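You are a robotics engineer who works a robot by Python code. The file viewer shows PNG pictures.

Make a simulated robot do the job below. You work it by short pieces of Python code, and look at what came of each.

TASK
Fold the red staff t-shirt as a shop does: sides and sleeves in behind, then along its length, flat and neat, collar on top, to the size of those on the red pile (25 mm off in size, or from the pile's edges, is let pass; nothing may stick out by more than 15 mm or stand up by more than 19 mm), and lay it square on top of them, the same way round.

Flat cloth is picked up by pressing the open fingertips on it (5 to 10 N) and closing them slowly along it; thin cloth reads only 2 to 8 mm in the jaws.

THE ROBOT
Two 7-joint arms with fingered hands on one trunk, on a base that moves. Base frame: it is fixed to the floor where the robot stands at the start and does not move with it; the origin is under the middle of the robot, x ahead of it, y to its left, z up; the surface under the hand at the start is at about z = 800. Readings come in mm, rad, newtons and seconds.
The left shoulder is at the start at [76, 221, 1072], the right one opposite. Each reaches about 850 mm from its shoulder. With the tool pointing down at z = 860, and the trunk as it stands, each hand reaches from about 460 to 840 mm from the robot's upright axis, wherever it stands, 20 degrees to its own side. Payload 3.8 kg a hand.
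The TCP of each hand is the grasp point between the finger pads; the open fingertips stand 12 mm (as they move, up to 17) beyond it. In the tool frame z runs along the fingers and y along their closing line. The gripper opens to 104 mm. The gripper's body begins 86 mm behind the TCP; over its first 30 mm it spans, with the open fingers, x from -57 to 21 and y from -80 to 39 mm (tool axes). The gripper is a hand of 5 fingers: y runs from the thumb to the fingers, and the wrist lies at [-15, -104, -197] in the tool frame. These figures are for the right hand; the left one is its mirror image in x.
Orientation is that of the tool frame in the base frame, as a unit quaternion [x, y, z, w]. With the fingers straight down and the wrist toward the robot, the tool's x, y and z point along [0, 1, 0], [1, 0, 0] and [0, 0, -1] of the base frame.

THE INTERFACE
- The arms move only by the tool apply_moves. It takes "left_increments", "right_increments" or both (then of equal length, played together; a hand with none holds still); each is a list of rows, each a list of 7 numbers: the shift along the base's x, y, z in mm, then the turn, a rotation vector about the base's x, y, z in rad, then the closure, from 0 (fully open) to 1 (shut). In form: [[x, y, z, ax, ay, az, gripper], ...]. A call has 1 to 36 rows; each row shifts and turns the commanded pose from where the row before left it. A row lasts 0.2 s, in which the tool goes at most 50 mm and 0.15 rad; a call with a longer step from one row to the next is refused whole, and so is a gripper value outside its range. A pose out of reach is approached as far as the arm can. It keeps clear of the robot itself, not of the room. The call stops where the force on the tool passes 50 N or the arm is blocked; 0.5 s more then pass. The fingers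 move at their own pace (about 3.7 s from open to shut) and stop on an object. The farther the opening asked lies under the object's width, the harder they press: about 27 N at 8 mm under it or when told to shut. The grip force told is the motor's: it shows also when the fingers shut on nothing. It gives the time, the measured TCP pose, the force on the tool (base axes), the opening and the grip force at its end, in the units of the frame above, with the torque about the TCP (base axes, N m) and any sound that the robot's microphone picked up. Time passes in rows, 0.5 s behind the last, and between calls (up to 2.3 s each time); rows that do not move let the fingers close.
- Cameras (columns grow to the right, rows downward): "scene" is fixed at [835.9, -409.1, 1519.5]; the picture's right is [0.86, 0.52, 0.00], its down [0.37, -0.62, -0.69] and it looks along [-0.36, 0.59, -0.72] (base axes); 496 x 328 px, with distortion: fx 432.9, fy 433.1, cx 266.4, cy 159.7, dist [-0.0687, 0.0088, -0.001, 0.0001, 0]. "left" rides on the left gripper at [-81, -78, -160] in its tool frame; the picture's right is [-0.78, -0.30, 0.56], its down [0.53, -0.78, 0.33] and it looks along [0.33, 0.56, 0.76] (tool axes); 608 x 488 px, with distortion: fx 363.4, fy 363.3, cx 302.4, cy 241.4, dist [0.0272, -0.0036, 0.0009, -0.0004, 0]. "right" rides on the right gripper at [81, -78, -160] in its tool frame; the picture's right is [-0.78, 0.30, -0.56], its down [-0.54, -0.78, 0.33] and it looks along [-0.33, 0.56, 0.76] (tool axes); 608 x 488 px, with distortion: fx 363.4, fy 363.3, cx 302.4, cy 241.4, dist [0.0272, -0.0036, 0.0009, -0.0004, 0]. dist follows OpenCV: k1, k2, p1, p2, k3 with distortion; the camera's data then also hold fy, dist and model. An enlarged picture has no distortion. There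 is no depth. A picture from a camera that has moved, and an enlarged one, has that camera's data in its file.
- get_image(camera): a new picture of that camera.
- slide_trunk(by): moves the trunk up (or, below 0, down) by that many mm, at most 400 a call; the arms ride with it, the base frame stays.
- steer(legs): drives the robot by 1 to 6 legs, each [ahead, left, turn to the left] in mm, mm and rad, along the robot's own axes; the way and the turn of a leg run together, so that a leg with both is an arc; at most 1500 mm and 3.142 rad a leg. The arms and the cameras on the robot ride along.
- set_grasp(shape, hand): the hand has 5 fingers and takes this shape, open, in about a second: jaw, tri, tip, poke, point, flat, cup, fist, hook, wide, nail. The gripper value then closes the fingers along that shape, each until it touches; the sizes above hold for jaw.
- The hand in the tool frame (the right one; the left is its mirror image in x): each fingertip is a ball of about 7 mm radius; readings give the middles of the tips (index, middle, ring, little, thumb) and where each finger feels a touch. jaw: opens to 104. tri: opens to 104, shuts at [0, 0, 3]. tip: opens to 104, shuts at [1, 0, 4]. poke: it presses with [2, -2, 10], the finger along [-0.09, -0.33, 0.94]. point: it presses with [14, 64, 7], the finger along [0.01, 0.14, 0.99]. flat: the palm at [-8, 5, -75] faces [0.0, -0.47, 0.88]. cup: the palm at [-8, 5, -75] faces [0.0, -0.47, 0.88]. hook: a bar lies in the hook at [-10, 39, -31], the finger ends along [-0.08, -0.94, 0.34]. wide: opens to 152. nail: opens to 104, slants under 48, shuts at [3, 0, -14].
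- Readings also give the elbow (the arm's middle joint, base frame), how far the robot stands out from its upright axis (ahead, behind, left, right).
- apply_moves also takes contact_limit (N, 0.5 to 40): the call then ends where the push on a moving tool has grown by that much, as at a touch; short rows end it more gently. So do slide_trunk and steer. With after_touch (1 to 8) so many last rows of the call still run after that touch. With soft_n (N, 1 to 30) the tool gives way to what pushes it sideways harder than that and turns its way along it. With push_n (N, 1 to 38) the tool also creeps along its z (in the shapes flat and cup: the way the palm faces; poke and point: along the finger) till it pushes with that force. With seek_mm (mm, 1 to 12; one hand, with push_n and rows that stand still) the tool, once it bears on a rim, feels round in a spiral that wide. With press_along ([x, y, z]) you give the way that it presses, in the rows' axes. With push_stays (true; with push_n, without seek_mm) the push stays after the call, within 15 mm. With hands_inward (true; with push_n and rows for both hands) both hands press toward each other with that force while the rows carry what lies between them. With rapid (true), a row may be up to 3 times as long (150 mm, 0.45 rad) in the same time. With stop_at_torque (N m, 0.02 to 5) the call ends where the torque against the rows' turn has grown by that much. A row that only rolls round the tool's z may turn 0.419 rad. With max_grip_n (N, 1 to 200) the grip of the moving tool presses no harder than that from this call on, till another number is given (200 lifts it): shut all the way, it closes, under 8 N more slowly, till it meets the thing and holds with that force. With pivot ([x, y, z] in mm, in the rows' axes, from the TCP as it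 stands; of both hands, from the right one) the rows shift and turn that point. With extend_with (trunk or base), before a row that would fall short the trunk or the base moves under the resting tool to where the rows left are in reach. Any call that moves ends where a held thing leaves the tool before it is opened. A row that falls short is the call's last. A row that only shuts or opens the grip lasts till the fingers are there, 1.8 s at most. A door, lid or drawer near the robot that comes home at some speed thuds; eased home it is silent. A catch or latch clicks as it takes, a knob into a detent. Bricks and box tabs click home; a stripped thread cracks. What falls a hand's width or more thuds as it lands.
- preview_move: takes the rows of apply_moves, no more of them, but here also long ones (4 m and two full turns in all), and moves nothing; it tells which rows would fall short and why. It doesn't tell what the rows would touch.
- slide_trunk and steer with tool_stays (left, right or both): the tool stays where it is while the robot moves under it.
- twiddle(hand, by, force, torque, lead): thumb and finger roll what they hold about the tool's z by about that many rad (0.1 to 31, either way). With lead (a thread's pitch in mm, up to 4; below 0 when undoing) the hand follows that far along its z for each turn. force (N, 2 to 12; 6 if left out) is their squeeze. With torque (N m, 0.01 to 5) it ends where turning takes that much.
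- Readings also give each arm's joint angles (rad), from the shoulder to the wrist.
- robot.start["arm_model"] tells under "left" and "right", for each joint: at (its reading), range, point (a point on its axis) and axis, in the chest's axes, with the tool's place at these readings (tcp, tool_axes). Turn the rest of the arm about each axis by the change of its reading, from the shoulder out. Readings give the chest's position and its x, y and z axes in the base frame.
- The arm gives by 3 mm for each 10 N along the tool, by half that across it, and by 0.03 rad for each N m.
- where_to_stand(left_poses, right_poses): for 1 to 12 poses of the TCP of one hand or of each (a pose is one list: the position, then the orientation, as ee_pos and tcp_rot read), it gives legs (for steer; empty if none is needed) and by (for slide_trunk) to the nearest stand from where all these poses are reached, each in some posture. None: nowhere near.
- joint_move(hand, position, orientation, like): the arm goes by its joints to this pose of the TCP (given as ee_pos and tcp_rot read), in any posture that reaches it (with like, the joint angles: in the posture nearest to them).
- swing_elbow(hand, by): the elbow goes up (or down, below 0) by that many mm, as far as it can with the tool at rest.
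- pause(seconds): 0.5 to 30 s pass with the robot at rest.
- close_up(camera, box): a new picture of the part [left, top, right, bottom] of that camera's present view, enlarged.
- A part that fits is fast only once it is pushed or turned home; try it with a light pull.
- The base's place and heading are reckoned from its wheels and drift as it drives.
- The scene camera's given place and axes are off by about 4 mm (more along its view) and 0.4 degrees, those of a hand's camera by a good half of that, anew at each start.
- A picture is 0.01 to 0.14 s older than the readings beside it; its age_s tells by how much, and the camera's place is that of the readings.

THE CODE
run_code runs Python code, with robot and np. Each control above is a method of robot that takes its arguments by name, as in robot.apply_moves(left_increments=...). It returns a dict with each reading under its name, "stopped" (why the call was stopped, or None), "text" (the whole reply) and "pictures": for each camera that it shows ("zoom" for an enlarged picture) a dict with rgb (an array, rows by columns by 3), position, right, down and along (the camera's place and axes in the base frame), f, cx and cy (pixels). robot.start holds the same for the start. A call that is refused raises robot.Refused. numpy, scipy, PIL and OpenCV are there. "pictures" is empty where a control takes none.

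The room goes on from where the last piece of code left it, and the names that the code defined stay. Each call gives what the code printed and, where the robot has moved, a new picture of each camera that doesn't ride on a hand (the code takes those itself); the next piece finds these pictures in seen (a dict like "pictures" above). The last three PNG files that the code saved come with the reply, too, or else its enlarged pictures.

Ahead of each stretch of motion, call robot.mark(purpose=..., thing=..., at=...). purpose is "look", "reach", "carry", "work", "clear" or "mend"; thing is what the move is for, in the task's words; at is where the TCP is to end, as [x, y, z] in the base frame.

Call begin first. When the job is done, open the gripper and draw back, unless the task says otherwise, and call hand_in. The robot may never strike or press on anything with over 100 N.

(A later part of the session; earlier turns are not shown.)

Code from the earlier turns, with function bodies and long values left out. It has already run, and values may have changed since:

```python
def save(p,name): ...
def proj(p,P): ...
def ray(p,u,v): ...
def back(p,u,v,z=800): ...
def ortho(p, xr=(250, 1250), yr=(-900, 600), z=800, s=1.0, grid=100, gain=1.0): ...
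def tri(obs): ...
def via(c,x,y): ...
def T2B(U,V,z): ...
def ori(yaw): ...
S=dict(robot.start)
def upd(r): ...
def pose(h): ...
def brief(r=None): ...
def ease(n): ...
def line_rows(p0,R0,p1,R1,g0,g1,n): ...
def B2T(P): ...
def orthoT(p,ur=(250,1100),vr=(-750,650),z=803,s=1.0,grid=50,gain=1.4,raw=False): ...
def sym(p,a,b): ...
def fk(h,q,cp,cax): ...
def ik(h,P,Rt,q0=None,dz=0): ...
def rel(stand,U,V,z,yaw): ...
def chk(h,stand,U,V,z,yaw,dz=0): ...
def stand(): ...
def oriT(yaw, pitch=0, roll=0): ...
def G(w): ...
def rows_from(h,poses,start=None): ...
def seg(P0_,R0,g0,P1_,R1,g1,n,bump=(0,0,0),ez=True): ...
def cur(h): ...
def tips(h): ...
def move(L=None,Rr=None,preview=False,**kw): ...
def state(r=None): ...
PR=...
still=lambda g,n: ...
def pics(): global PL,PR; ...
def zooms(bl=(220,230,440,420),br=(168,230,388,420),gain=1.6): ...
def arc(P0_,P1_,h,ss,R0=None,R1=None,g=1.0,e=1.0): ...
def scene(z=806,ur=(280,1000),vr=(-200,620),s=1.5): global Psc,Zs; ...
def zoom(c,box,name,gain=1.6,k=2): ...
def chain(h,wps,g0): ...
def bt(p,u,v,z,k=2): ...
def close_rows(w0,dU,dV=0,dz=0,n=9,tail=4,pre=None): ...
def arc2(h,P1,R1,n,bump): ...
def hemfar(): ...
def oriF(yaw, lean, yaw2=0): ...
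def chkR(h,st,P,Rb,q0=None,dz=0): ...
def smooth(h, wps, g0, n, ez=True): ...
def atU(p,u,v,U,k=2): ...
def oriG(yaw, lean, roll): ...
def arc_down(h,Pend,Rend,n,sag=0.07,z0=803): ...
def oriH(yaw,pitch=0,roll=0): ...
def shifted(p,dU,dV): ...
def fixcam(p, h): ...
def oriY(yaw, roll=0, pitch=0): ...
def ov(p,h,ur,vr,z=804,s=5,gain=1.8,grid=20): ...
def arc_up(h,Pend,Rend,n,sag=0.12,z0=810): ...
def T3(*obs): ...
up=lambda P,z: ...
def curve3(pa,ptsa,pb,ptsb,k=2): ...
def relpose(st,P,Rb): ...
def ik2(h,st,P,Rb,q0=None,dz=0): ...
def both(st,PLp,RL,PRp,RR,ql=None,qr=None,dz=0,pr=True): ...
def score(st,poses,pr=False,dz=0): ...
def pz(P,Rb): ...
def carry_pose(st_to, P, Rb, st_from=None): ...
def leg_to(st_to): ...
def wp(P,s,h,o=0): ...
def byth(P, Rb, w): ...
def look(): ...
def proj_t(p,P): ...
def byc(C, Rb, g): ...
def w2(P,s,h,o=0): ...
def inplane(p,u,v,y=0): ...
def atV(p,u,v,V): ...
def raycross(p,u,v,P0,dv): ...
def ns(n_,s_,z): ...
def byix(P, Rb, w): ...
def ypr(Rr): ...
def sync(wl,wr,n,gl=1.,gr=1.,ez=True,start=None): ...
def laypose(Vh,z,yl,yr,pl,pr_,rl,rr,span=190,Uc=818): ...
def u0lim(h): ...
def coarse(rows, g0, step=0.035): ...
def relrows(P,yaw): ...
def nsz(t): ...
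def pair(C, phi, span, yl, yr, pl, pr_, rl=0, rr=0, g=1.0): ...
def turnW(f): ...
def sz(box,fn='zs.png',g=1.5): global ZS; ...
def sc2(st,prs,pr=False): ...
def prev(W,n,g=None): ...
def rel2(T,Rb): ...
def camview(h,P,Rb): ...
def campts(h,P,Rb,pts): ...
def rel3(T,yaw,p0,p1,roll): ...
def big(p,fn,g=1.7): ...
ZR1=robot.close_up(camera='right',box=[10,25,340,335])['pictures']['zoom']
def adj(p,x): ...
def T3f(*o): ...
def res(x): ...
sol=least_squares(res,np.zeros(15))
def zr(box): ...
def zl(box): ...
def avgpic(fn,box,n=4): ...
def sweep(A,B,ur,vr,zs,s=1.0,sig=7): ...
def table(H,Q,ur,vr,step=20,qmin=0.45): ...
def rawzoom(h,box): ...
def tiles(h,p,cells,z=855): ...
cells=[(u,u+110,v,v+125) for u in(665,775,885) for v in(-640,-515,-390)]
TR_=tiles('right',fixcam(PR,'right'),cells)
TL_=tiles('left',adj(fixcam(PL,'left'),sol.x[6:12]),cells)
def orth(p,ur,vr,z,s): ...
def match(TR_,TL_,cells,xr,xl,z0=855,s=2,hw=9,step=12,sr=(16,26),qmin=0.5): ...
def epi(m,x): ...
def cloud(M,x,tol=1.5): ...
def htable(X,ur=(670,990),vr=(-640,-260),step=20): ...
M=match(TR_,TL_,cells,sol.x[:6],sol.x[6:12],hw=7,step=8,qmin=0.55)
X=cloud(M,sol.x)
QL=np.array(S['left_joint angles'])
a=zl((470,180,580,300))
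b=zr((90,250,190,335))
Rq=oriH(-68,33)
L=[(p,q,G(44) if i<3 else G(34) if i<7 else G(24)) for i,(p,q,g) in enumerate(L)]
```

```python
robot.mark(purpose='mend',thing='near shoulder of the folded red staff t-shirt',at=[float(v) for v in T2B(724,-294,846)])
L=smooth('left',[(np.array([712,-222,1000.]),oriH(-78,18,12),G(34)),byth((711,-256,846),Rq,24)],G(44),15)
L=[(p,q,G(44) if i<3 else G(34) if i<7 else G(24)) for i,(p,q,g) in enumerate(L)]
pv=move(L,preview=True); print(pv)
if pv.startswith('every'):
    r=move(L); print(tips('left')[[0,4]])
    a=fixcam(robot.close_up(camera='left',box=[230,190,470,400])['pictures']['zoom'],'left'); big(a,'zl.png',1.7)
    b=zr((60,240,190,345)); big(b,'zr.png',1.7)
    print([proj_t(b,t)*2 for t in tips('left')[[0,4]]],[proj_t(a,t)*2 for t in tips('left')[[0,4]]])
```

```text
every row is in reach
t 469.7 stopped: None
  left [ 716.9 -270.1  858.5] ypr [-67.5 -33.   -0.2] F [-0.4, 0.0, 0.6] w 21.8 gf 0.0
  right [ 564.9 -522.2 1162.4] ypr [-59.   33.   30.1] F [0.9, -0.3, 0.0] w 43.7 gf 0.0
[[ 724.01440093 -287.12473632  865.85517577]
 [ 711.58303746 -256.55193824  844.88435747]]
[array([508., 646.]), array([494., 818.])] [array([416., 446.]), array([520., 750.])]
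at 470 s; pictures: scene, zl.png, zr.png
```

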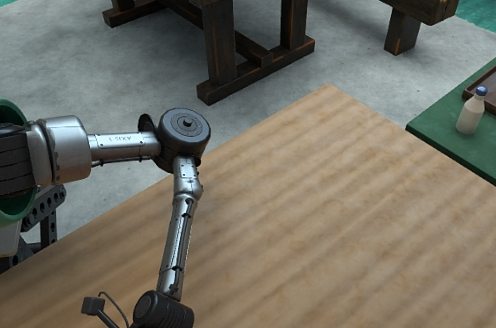

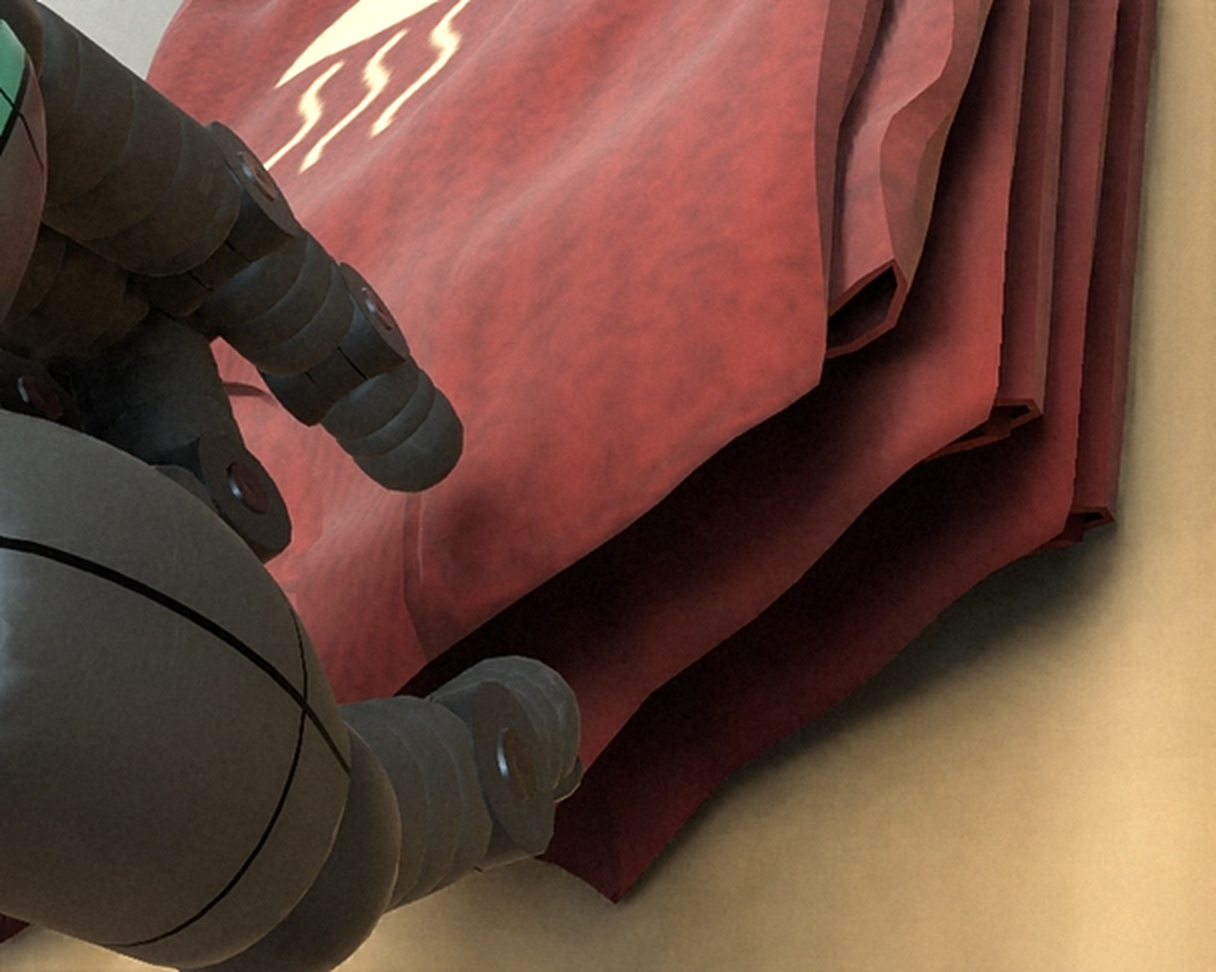

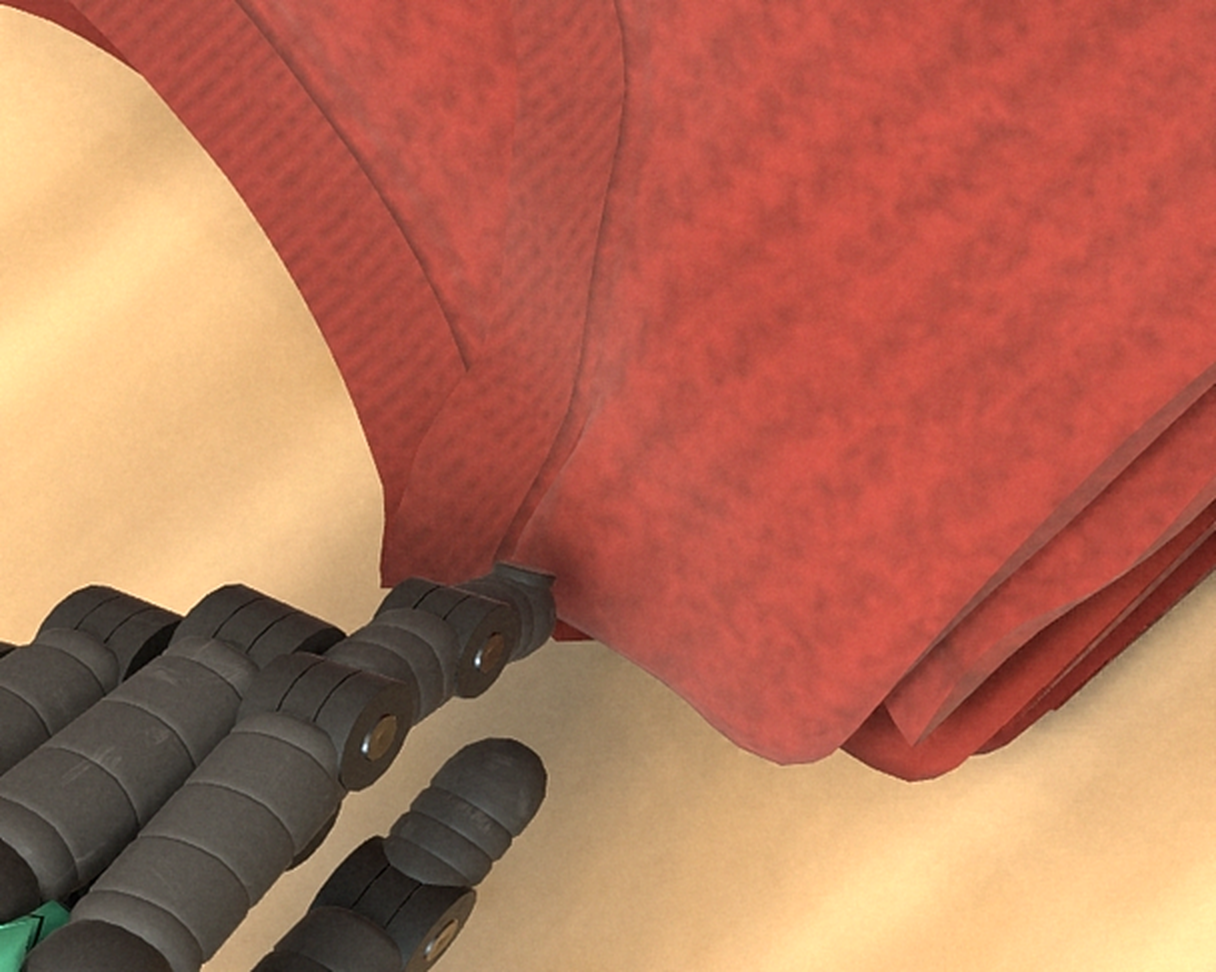

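```python
def tie(p,pts,obs):
    # shift camera p so that the given table points fall on the given pixels
    dv=[]
    for t,(u,v) in zip(pts,obs):
        o,dd=ray(p,u,v); X_=T2B(*t); dv.append(X_-(o+dd*((X_-o)@dd)))
    q=dict(p); q['position']=np.array(p['position'])+np.mean(dv,0); print('shift',np.round(B2T(np.mean(dv,0)),1)); return q
b2=tie(b,tips('left')[[0,4]],[(514/2,608/2),(503/2,783/2)]); a2_=tie(a,tips('left')[[0,4]],[(407/2,437/2),(520/2,722/2)])
for aa in(a,a2_):
  for nm,r_,l_ in [('hem corner',(915,745),(893,262)),('pile shoulder',(918,780),(990,420)),('my shoulder',(790,765),(820,385)),('seam',(492,580),(428,662))]:
    X_,e=T3f((b2,r_[0]/2,r_[1]/2),(aa,l_[0]/2,l_[1]/2)); print(nm,np.round(X_,1),np.round(e[0],1))
for z in(838,842,846): print(z,[bt(b2,u,v,z)[:2].tolist() for u,v in[(590,636),(680,693)]],[bt(a,u,v,z)[:2].tolist() for u,v in[(520,600),(620,530),(730,442)]])
for z in(816,820,824): print('pile',z,[bt(a,u,v,z)[:2].tolist() for u,v in[(650,693),(800,580),(880,492)]])
```

```text
shift [-3.7  3.9  1.1]
shift [ 0.   1.4 -1.6]
hem corner [ 671.4 -313.1  850.7] 0.7
pile shoulder [ 669.  -302.5  833.7] 0.6
my shoulder [ 680.6 -296.6  849.7] 1.3
seam [ 736.8 -275.   843. ] 0.4
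hem corner [ 671.7 -312.2  848.8] 0.6
pile shoulder [ 669.4 -301.5  831.7] 0.6
my shoulder [ 681.  -295.7  847.8] 1.3
seam [ 737.4 -274.   841.1] 0.4
838 [[721.3, -278.5], [704.7, -283.8]] [[730.0, -287.7], [716.2, -295.8], [702.0, -306.6]]
842 [[720.2, -280.6], [703.7, -285.9]] [[724.8, -283.1], [711.5, -290.9], [697.8, -301.3]]
846 [[719.0, -282.7], [702.7, -288.0]] [[719.7, -278.5], [706.8, -286.1], [693.7, -296.1]]
pile 816 [[725.5, -289.0], [705.3, -303.3], [695.8, -315.9]]
pile 820 [[721.3, -285.1], [701.8, -299.0], [692.5, -311.3]]
pile 824 [[717.1, -281.3], [698.2, -294.7], [689.2, -306.6]]
at 470 s; pictures: none, as the robot has not moved
```

```python
Rq=oriH(-68,37)
L=smooth('left',[byth((708,-267,835.5),Rq,22),byth((716,-287,835.5),Rq,22)],G(24),6)
L=[(p,q,G(24)) for p,q,g in L]
r=move(L); print(tips('left')[[0,4]])
a=fixcam(robot.close_up(camera='left',box=[230,190,470,400])['pictures']['zoom'],'left'); big(a,'zl.png',1.7)
b=zr((60,240,190,345)); big(b,'zr.png',1.7)
```

```text
t 471.3 stopped: None
  left [ 720.5 -298.8  848.9] ypr [-68.2 -37.1   0.1] F [-1.2, 2.1, 1.6] w 24.5 gf 0.0
  right [ 564.6 -521.9 1162.4] ypr [-59.   33.   30.1] F [0.7, -0.2, 0.1] w 43.7 gf 0.1
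  | left_touch: [-, -, -, -, [3.2, -21.6, 10.3]]
[[ 727.28622959 -315.38281036  857.56029179]
 [ 715.77961562 -286.14888023  834.27971697]]
at 471 s; pictures: scene, zl.png, zr.png
```

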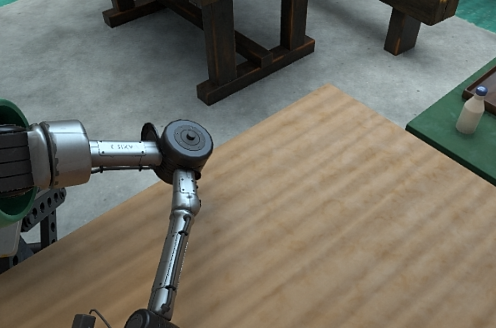

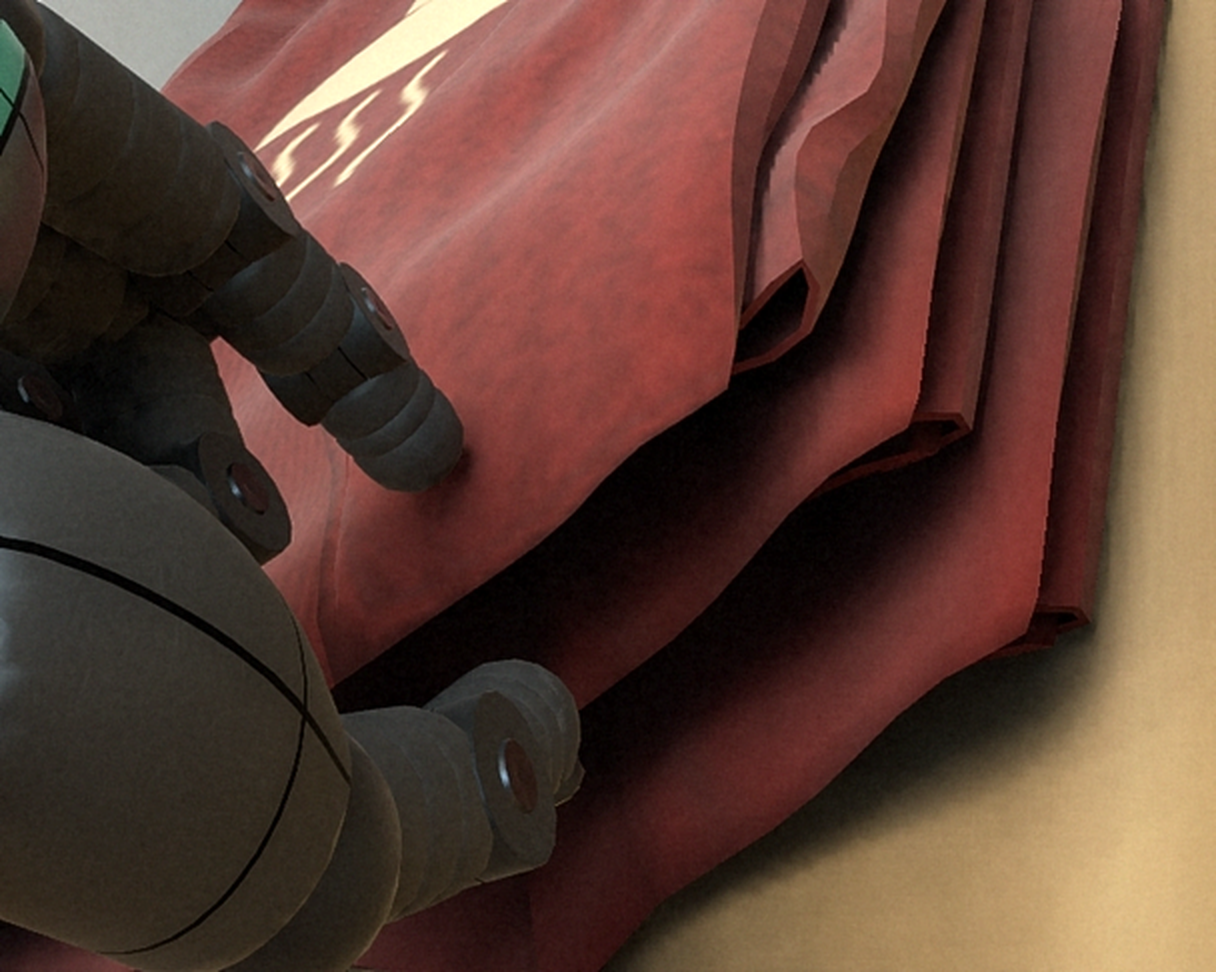

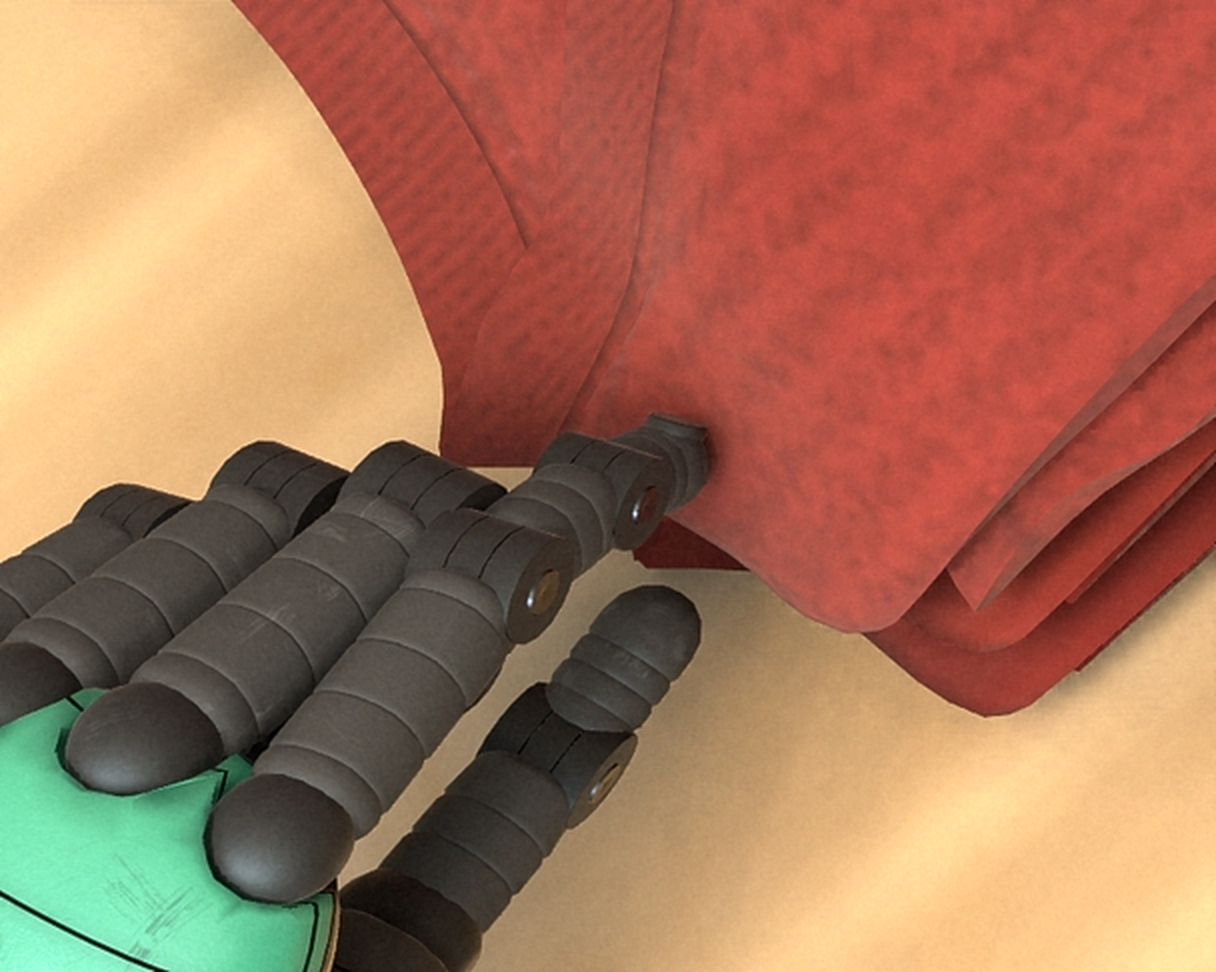

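```python
PRold=PR
pics()
def ortA(p,x,z,ur=(620,1030),vr=(-700,-210),s=2.4): return orthoT(adj(fixcam(p,'right'),x),ur=ur,vr=vr,z=z,s=s,grid=20,gain=1.7)
ZR2=robot.close_up(camera='right',box=[10,10,350,345])['pictures']['zoom']
big(ZR2,'zr.png'); ortA(ZR2,sol.x[:6],835).save('o.png'); ortA(ZR1,sol.x[:6],835).save('o2.png')
print(r['text'])
```

```text
time: 471.3
left_ee_pos: [598.2, -500.6, 848.9]
left_tcp_rot: [0.947, 0.037, 0.013, 0.318]
left_force: [-1.2, 2.1, 1.6]
left_wrist_torque: [0.14, -0.05, 0.13]
left_grip_width: 24.5
left_finger_force: 0.0
left_shape: tip
left_fingertips: [[0.1, 19.5, 3.9], [8.3, -3.7, -47.0], [24.4, -6.4, -54.3], [36.1, -8.1, -60.9], [0.3, -19.6, 3.5]]
left_touch: [-, -, -, -, [3.2, -21.6, 10.3]]
left_joint angles: [2.494, 2.166, -2.466, 2.189, 2.046, -0.464, -0.998]
left_elbow: [427.1, -17.1, 961.1]
right_ee_pos: [382.7, -666.9, 1162.4]
right_tcp_rot: [0.928, 0.036, 0.215, -0.302]
right_force: [0.7, -0.2, 0.1]
right_wrist_torque: [0.05, 0.11, 0.06]
right_grip_width: 43.7
right_finger_force: 0.1
right_shape: tip
right_fingertips: [[-0.3, 28.8, 4.1], [-8.7, -3.9, -47.1], [-24.6, -7.4, -55.7], [-35.9, -8.7, -61.3], [0.0, -29.7, 2.7]]
right_joint angles: [2.211, 0.476, -1.222, 1.614, 1.815, -1.667, 1.986]
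right_elbow: [3.1, -782.1, 1190.9]
left joints allow a turn about the tool's z of: [2.967, -0.175]
trunk travel left (down, up): [-159.0, 297.0]
robot x, y, heading: [65.7, -325.0, -0.906]
stands out: [520.0, 340.0, 540.0, 400.0]
chest position: [89.6, -354.2, 1082.4]
chest axes: [[0.5962, -0.7697, -0.2283], [0.7905, 0.6124, -0.0002], [0.1399, -0.1803, 0.9736]]
at 471 s; pictures: zr.png, o.png, o2.png
```

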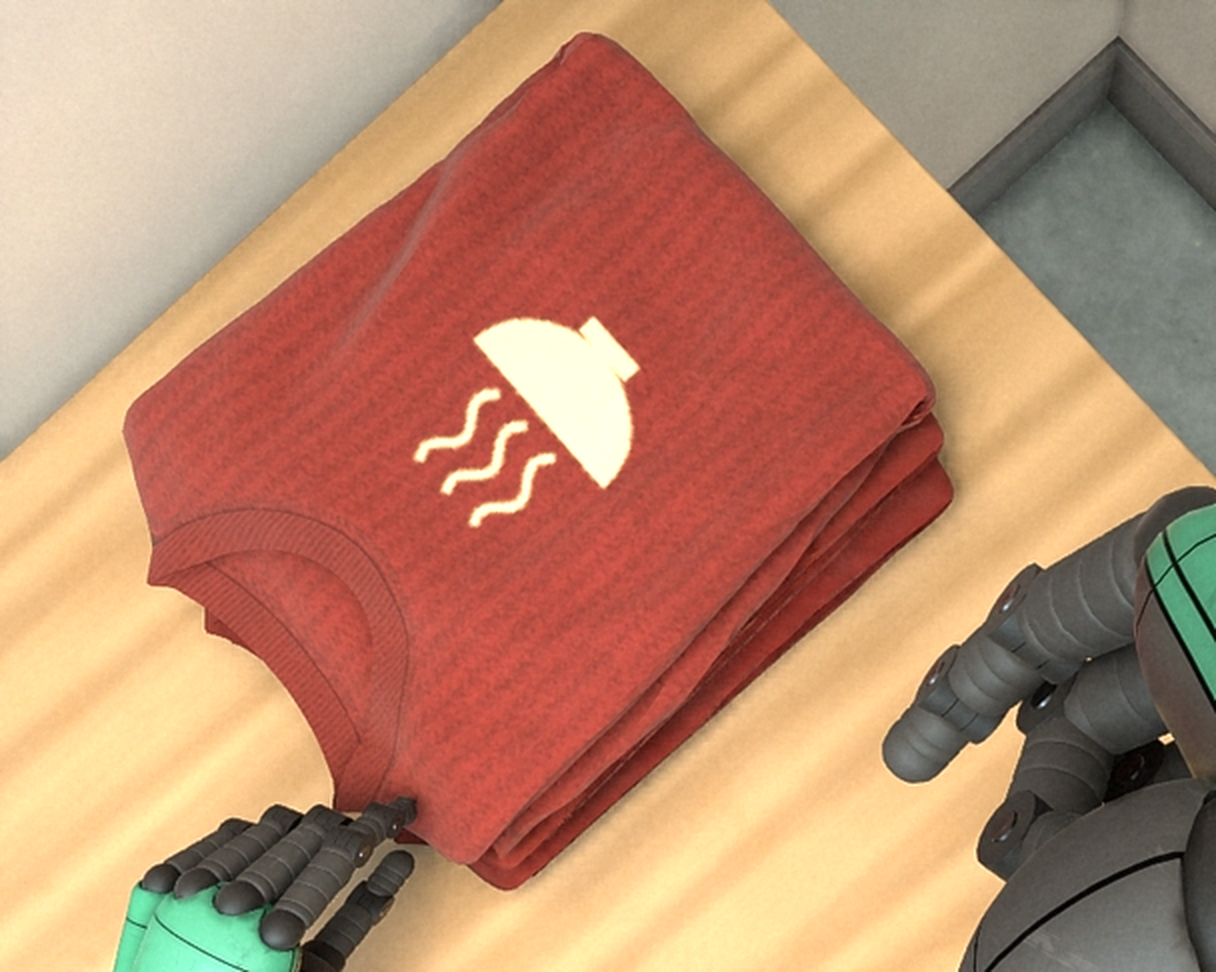

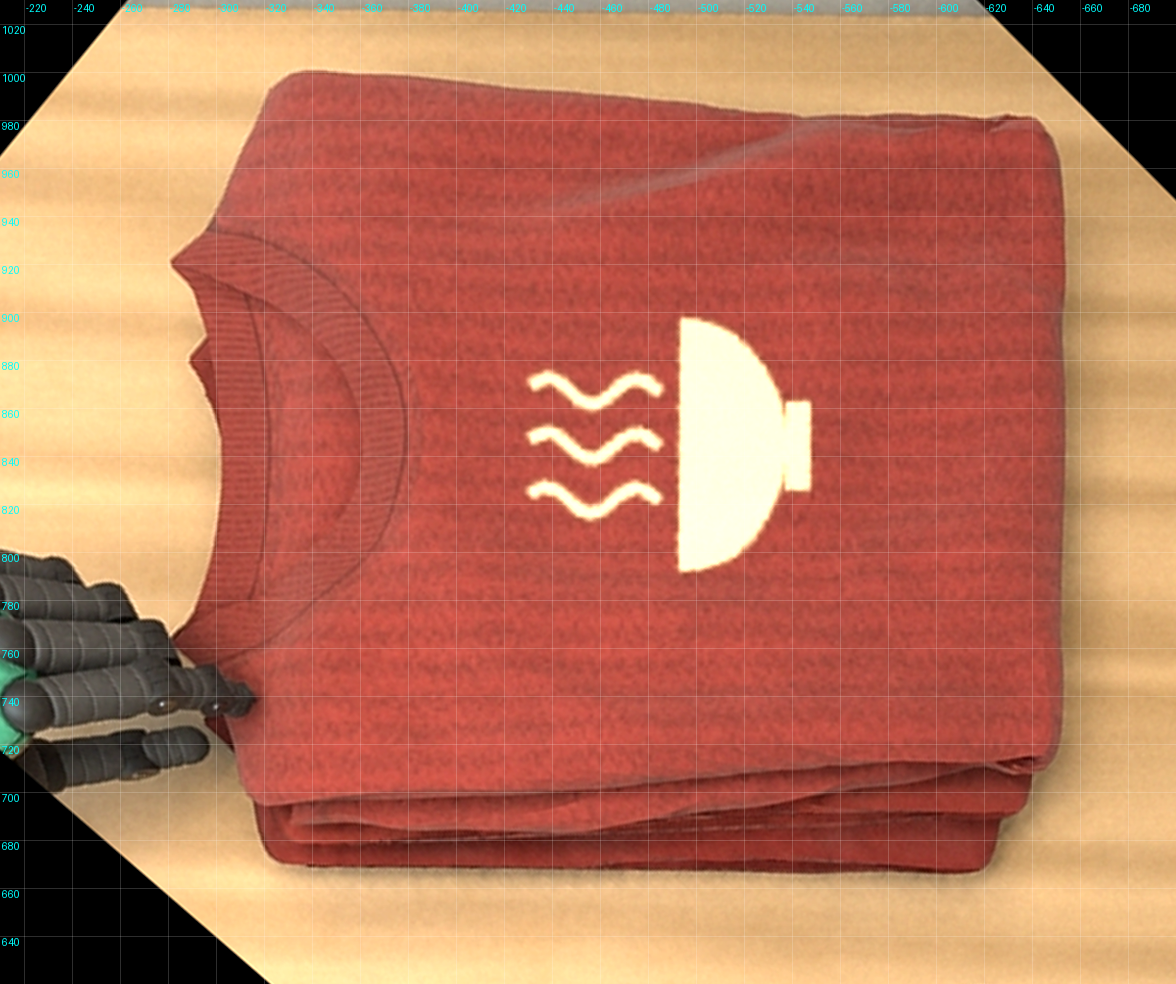

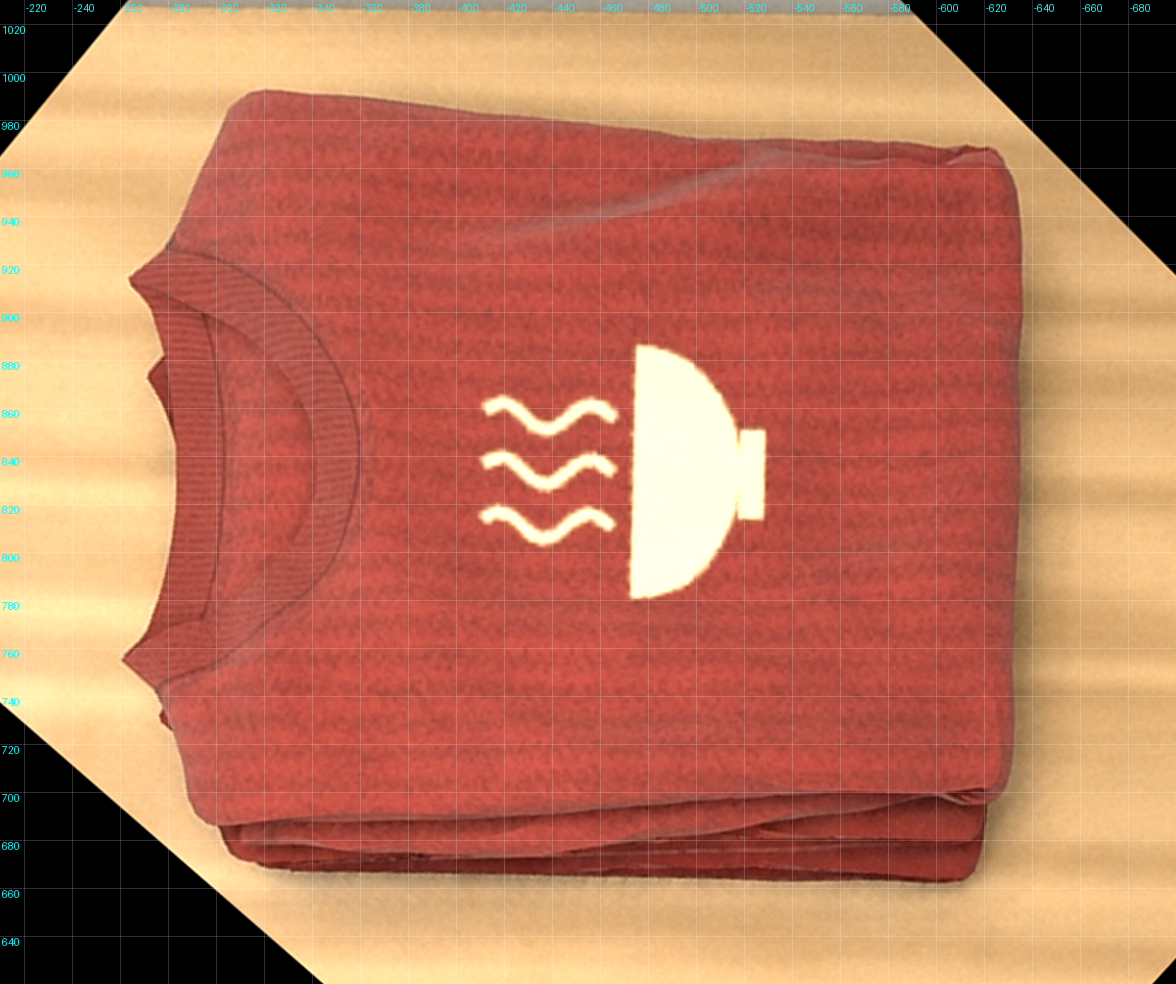

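```python
Rq=oriH(-68,44); T_=tips('left')[4]
L=chain('left',[(*byth((715.5,-285,839),Rq,24)[:2],G(24),2),(*byth((723.5,-307,838.8),Rq,24)[:2],G(24),4)],G(24))
pv=move(L,preview=True); print(pv)
if pv.startswith('every'):
    r=move(L,contact_limit=2.5); print(tips('left')[[0,4]])
    a=fixcam(robot.close_up(camera='left',box=[230,190,470,400])['pictures']['zoom'],'left'); big(a,'zl.png',1.7)
    b=zr((60,225,190,330)); big(b,'zr.png',1.7)
```

```text
every row is in reach
t 472.6 stopped: stopped in row 4 (left hand): the force on the tool changed by as much as was asked; the commanded pose now lies on the row's line, as far along as the tool got
  left [ 721.3 -298.9  854.4] ypr [-67.9 -44.   -0.1] F [-0.5, 0.0, 0.5] w 23.4 gf 0.0
  right [ 564.8 -522.4 1162.4] ypr [-59.   33.   30.1] F [0.9, -0.3, -0.1] w 43.7 gf 0.1
[[ 727.67672437 -314.35419599  865.13591796]
 [ 717.16396922 -287.9589449   838.26990414]]
at 473 s; pictures: scene, zl.png, zr.png
```

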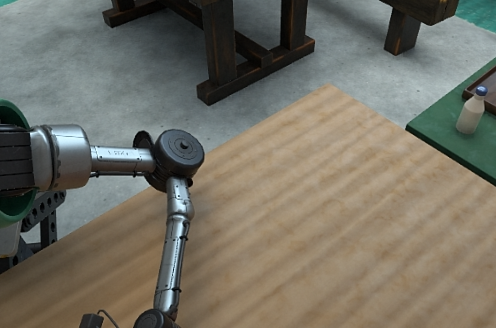

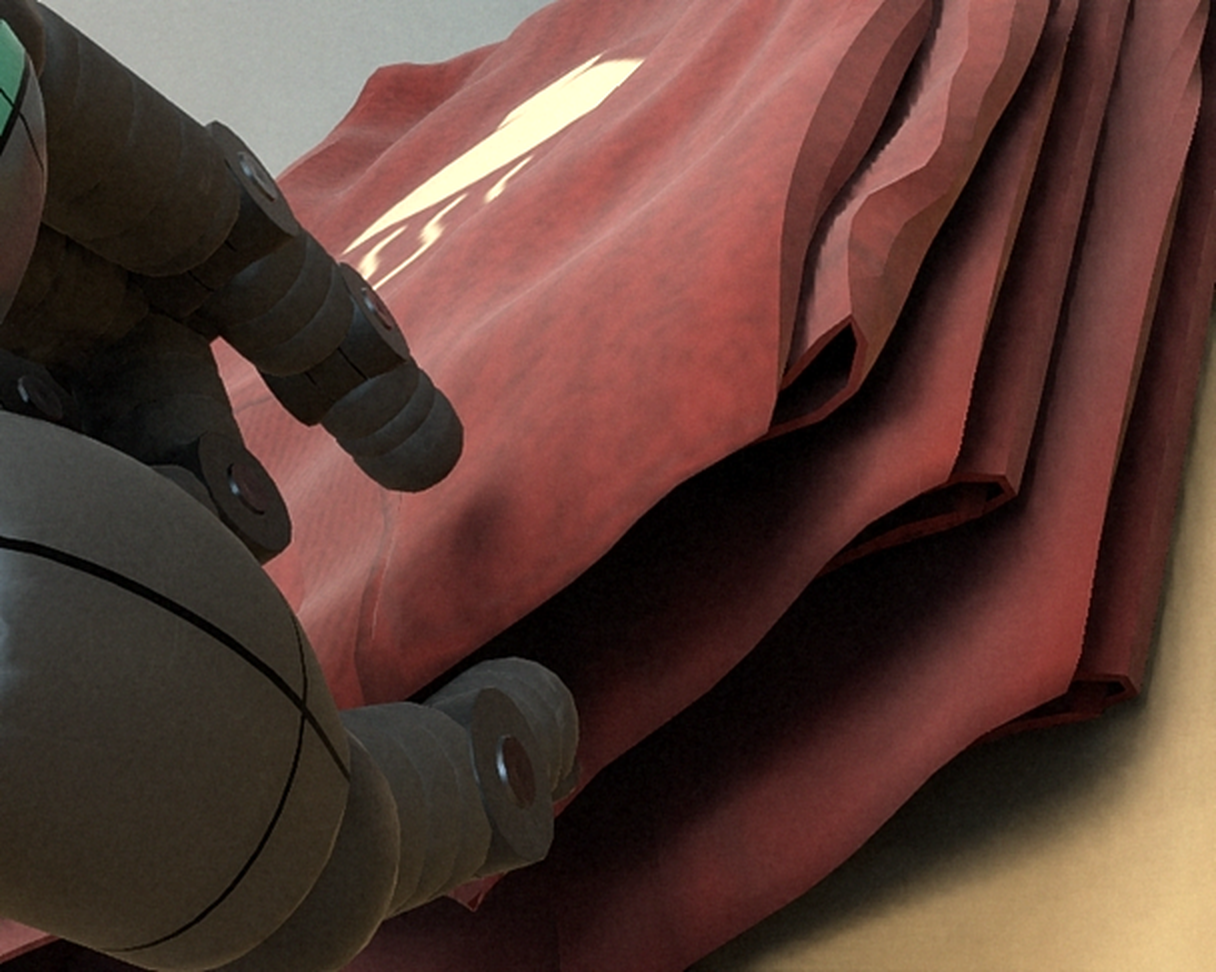

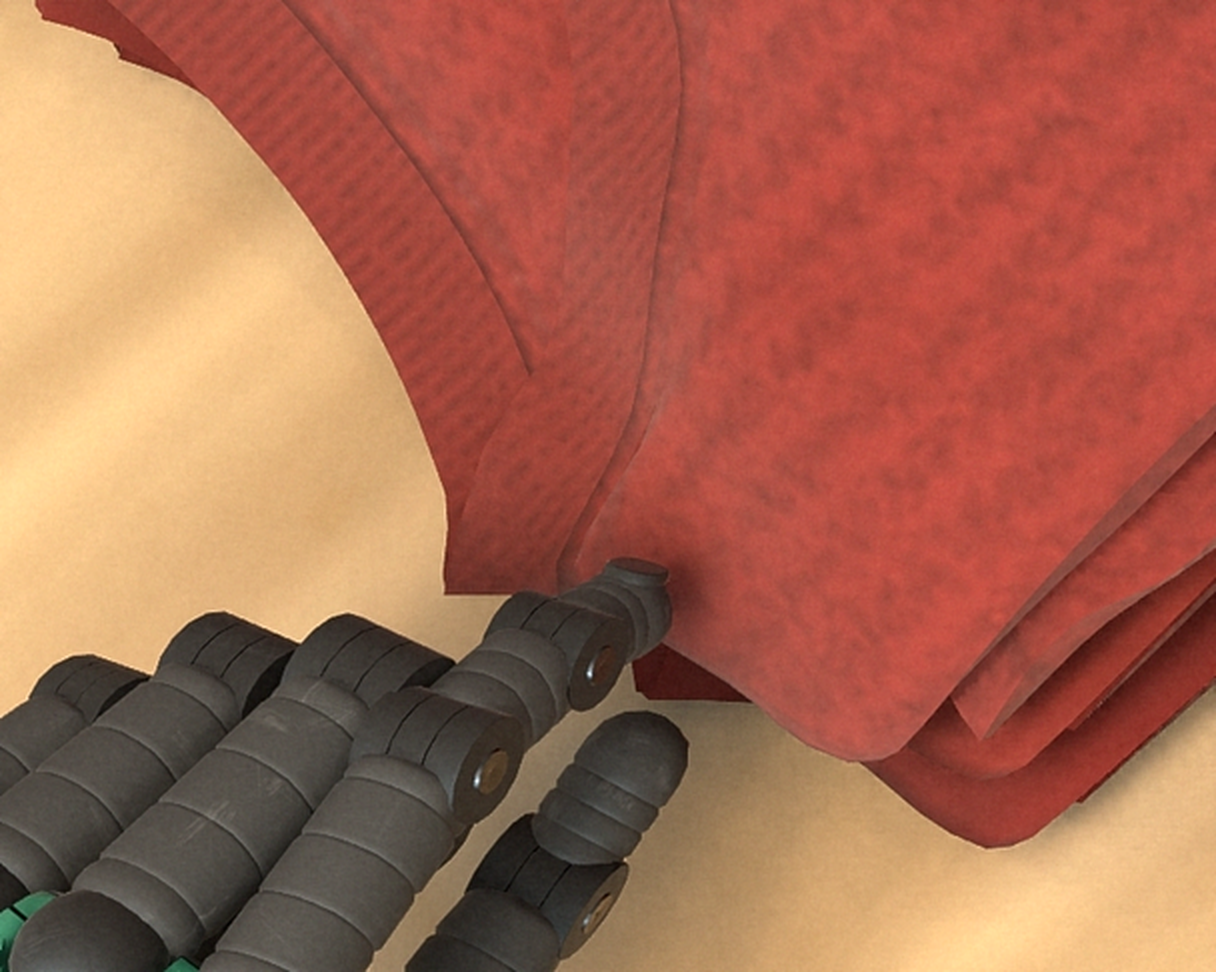

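```python
L=chain('left',[(*byth((723.5,-307,839.2),Rq,24)[:2],G(24),4)],G(24))
r=move(L,contact_limit=1.5); print(tips('left')[[0,4]])
a=fixcam(robot.close_up(camera='left',box=[230,190,470,400])['pictures']['zoom'],'left'); big(a,'zl.png',1.7)
b=zr((60,225,190,330)); big(b,'zr.png',1.7)
```

```text
t 473.6 stopped: stopped in row 2 (left hand): the force on the tool changed by as much as was asked; the commanded pose now lies on the row's line, as far along as the tool got
  left [ 721.8 -300.8  853.8] ypr [-68.  -44.   -0.1] F [-0.6, 0.0, 0.4] w 23.8 gf 0.0
  right [ 564.7 -522.3 1162.3] ypr [-59.   33.   30.1] F [1.0, -0.6, -0.3] w 43.7 gf 0.0
[[ 728.15027356 -316.30516132  864.53507459]
 [ 717.67827781 -289.89266091  837.67009501]]
at 474 s; pictures: scene, zl.png, zr.png
```

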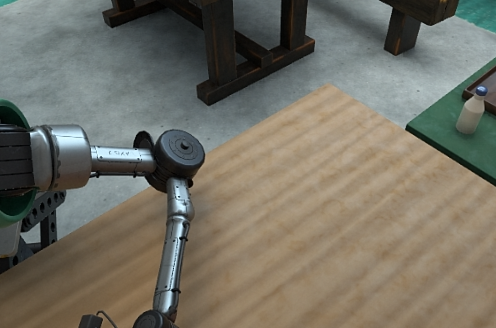

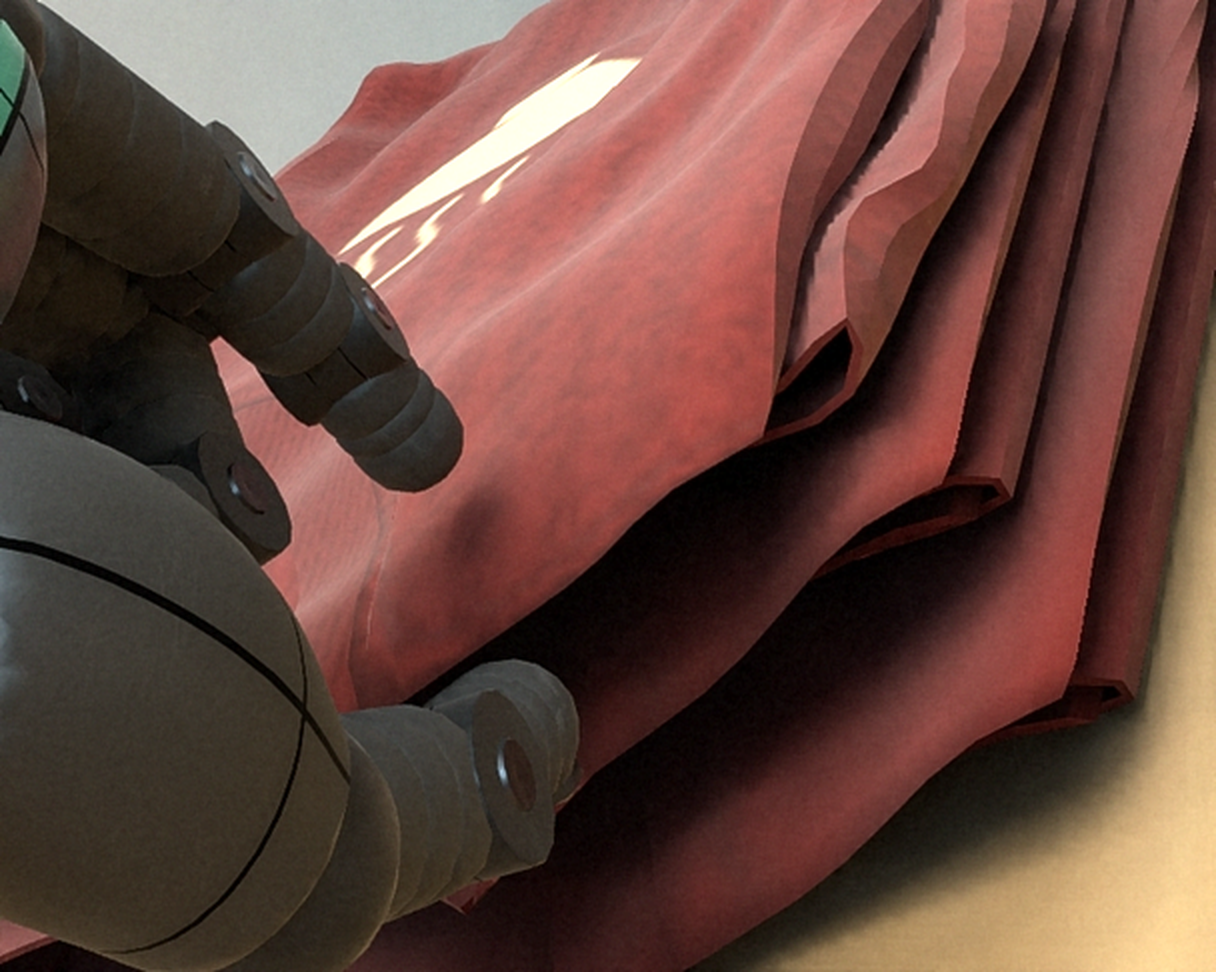

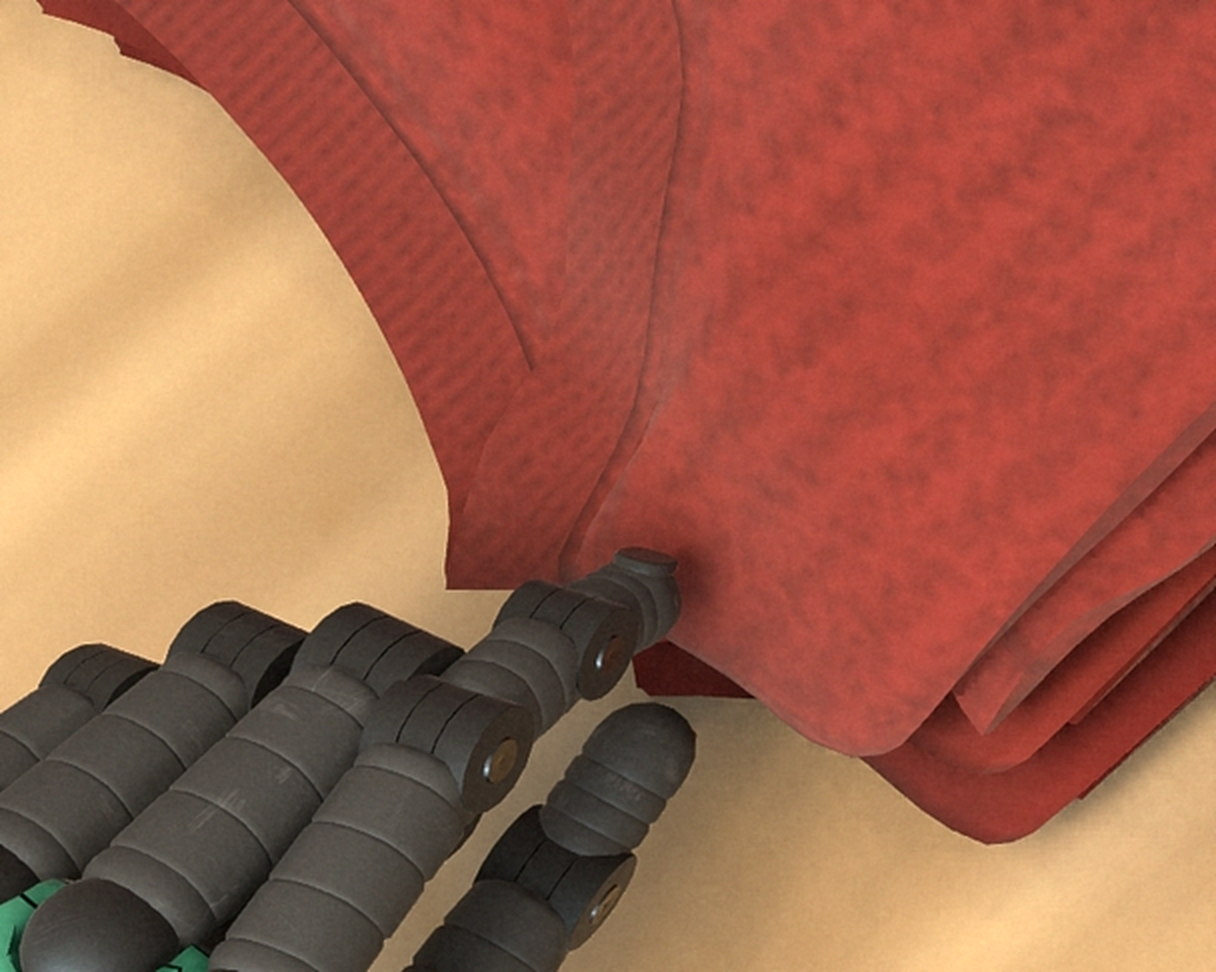

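```python
L=chain('left',[(*byth((713,-289,842),Rq,24)[:2],G(24),2),(*byth((704.5,-295,842.5),Rq,24)[:2],G(24),2),(*byth((710.5,-312,842.3),Rq,24)[:2],G(24),4)],G(24))
r=move(L,contact_limit=1.5); print(tips('left')[[0,4]])
a=fixcam(robot.close_up(camera='left',box=[230,190,470,400])['pictures']['zoom'],'left'); big(a,'zl.png',1.7)
b=zr((60,225,190,330)); big(b,'zr.png',1.7)
```

```text
t 475.6 stopped: stopped in row 8 (left hand): the force on the tool changed by as much as was asked; the commanded pose now lies on the row's line, as far along as the tool got
  left [ 711.8 -313.3  858.1] ypr [-68.  -44.1   0. ] F [-0.5, 0.0, 0.6] w 23.8 gf 0.1
  right [ 564.8 -522.6 1162.2] ypr [-59.   33.   30.1] F [0.9, -0.6, -0.1] w 43.7 gf 0.0
[[ 718.10599644 -328.7585058   868.86750159]
 [ 707.678751   -302.38369301  841.94814418]]
at 476 s; pictures: scene, zl.png, zr.png
```

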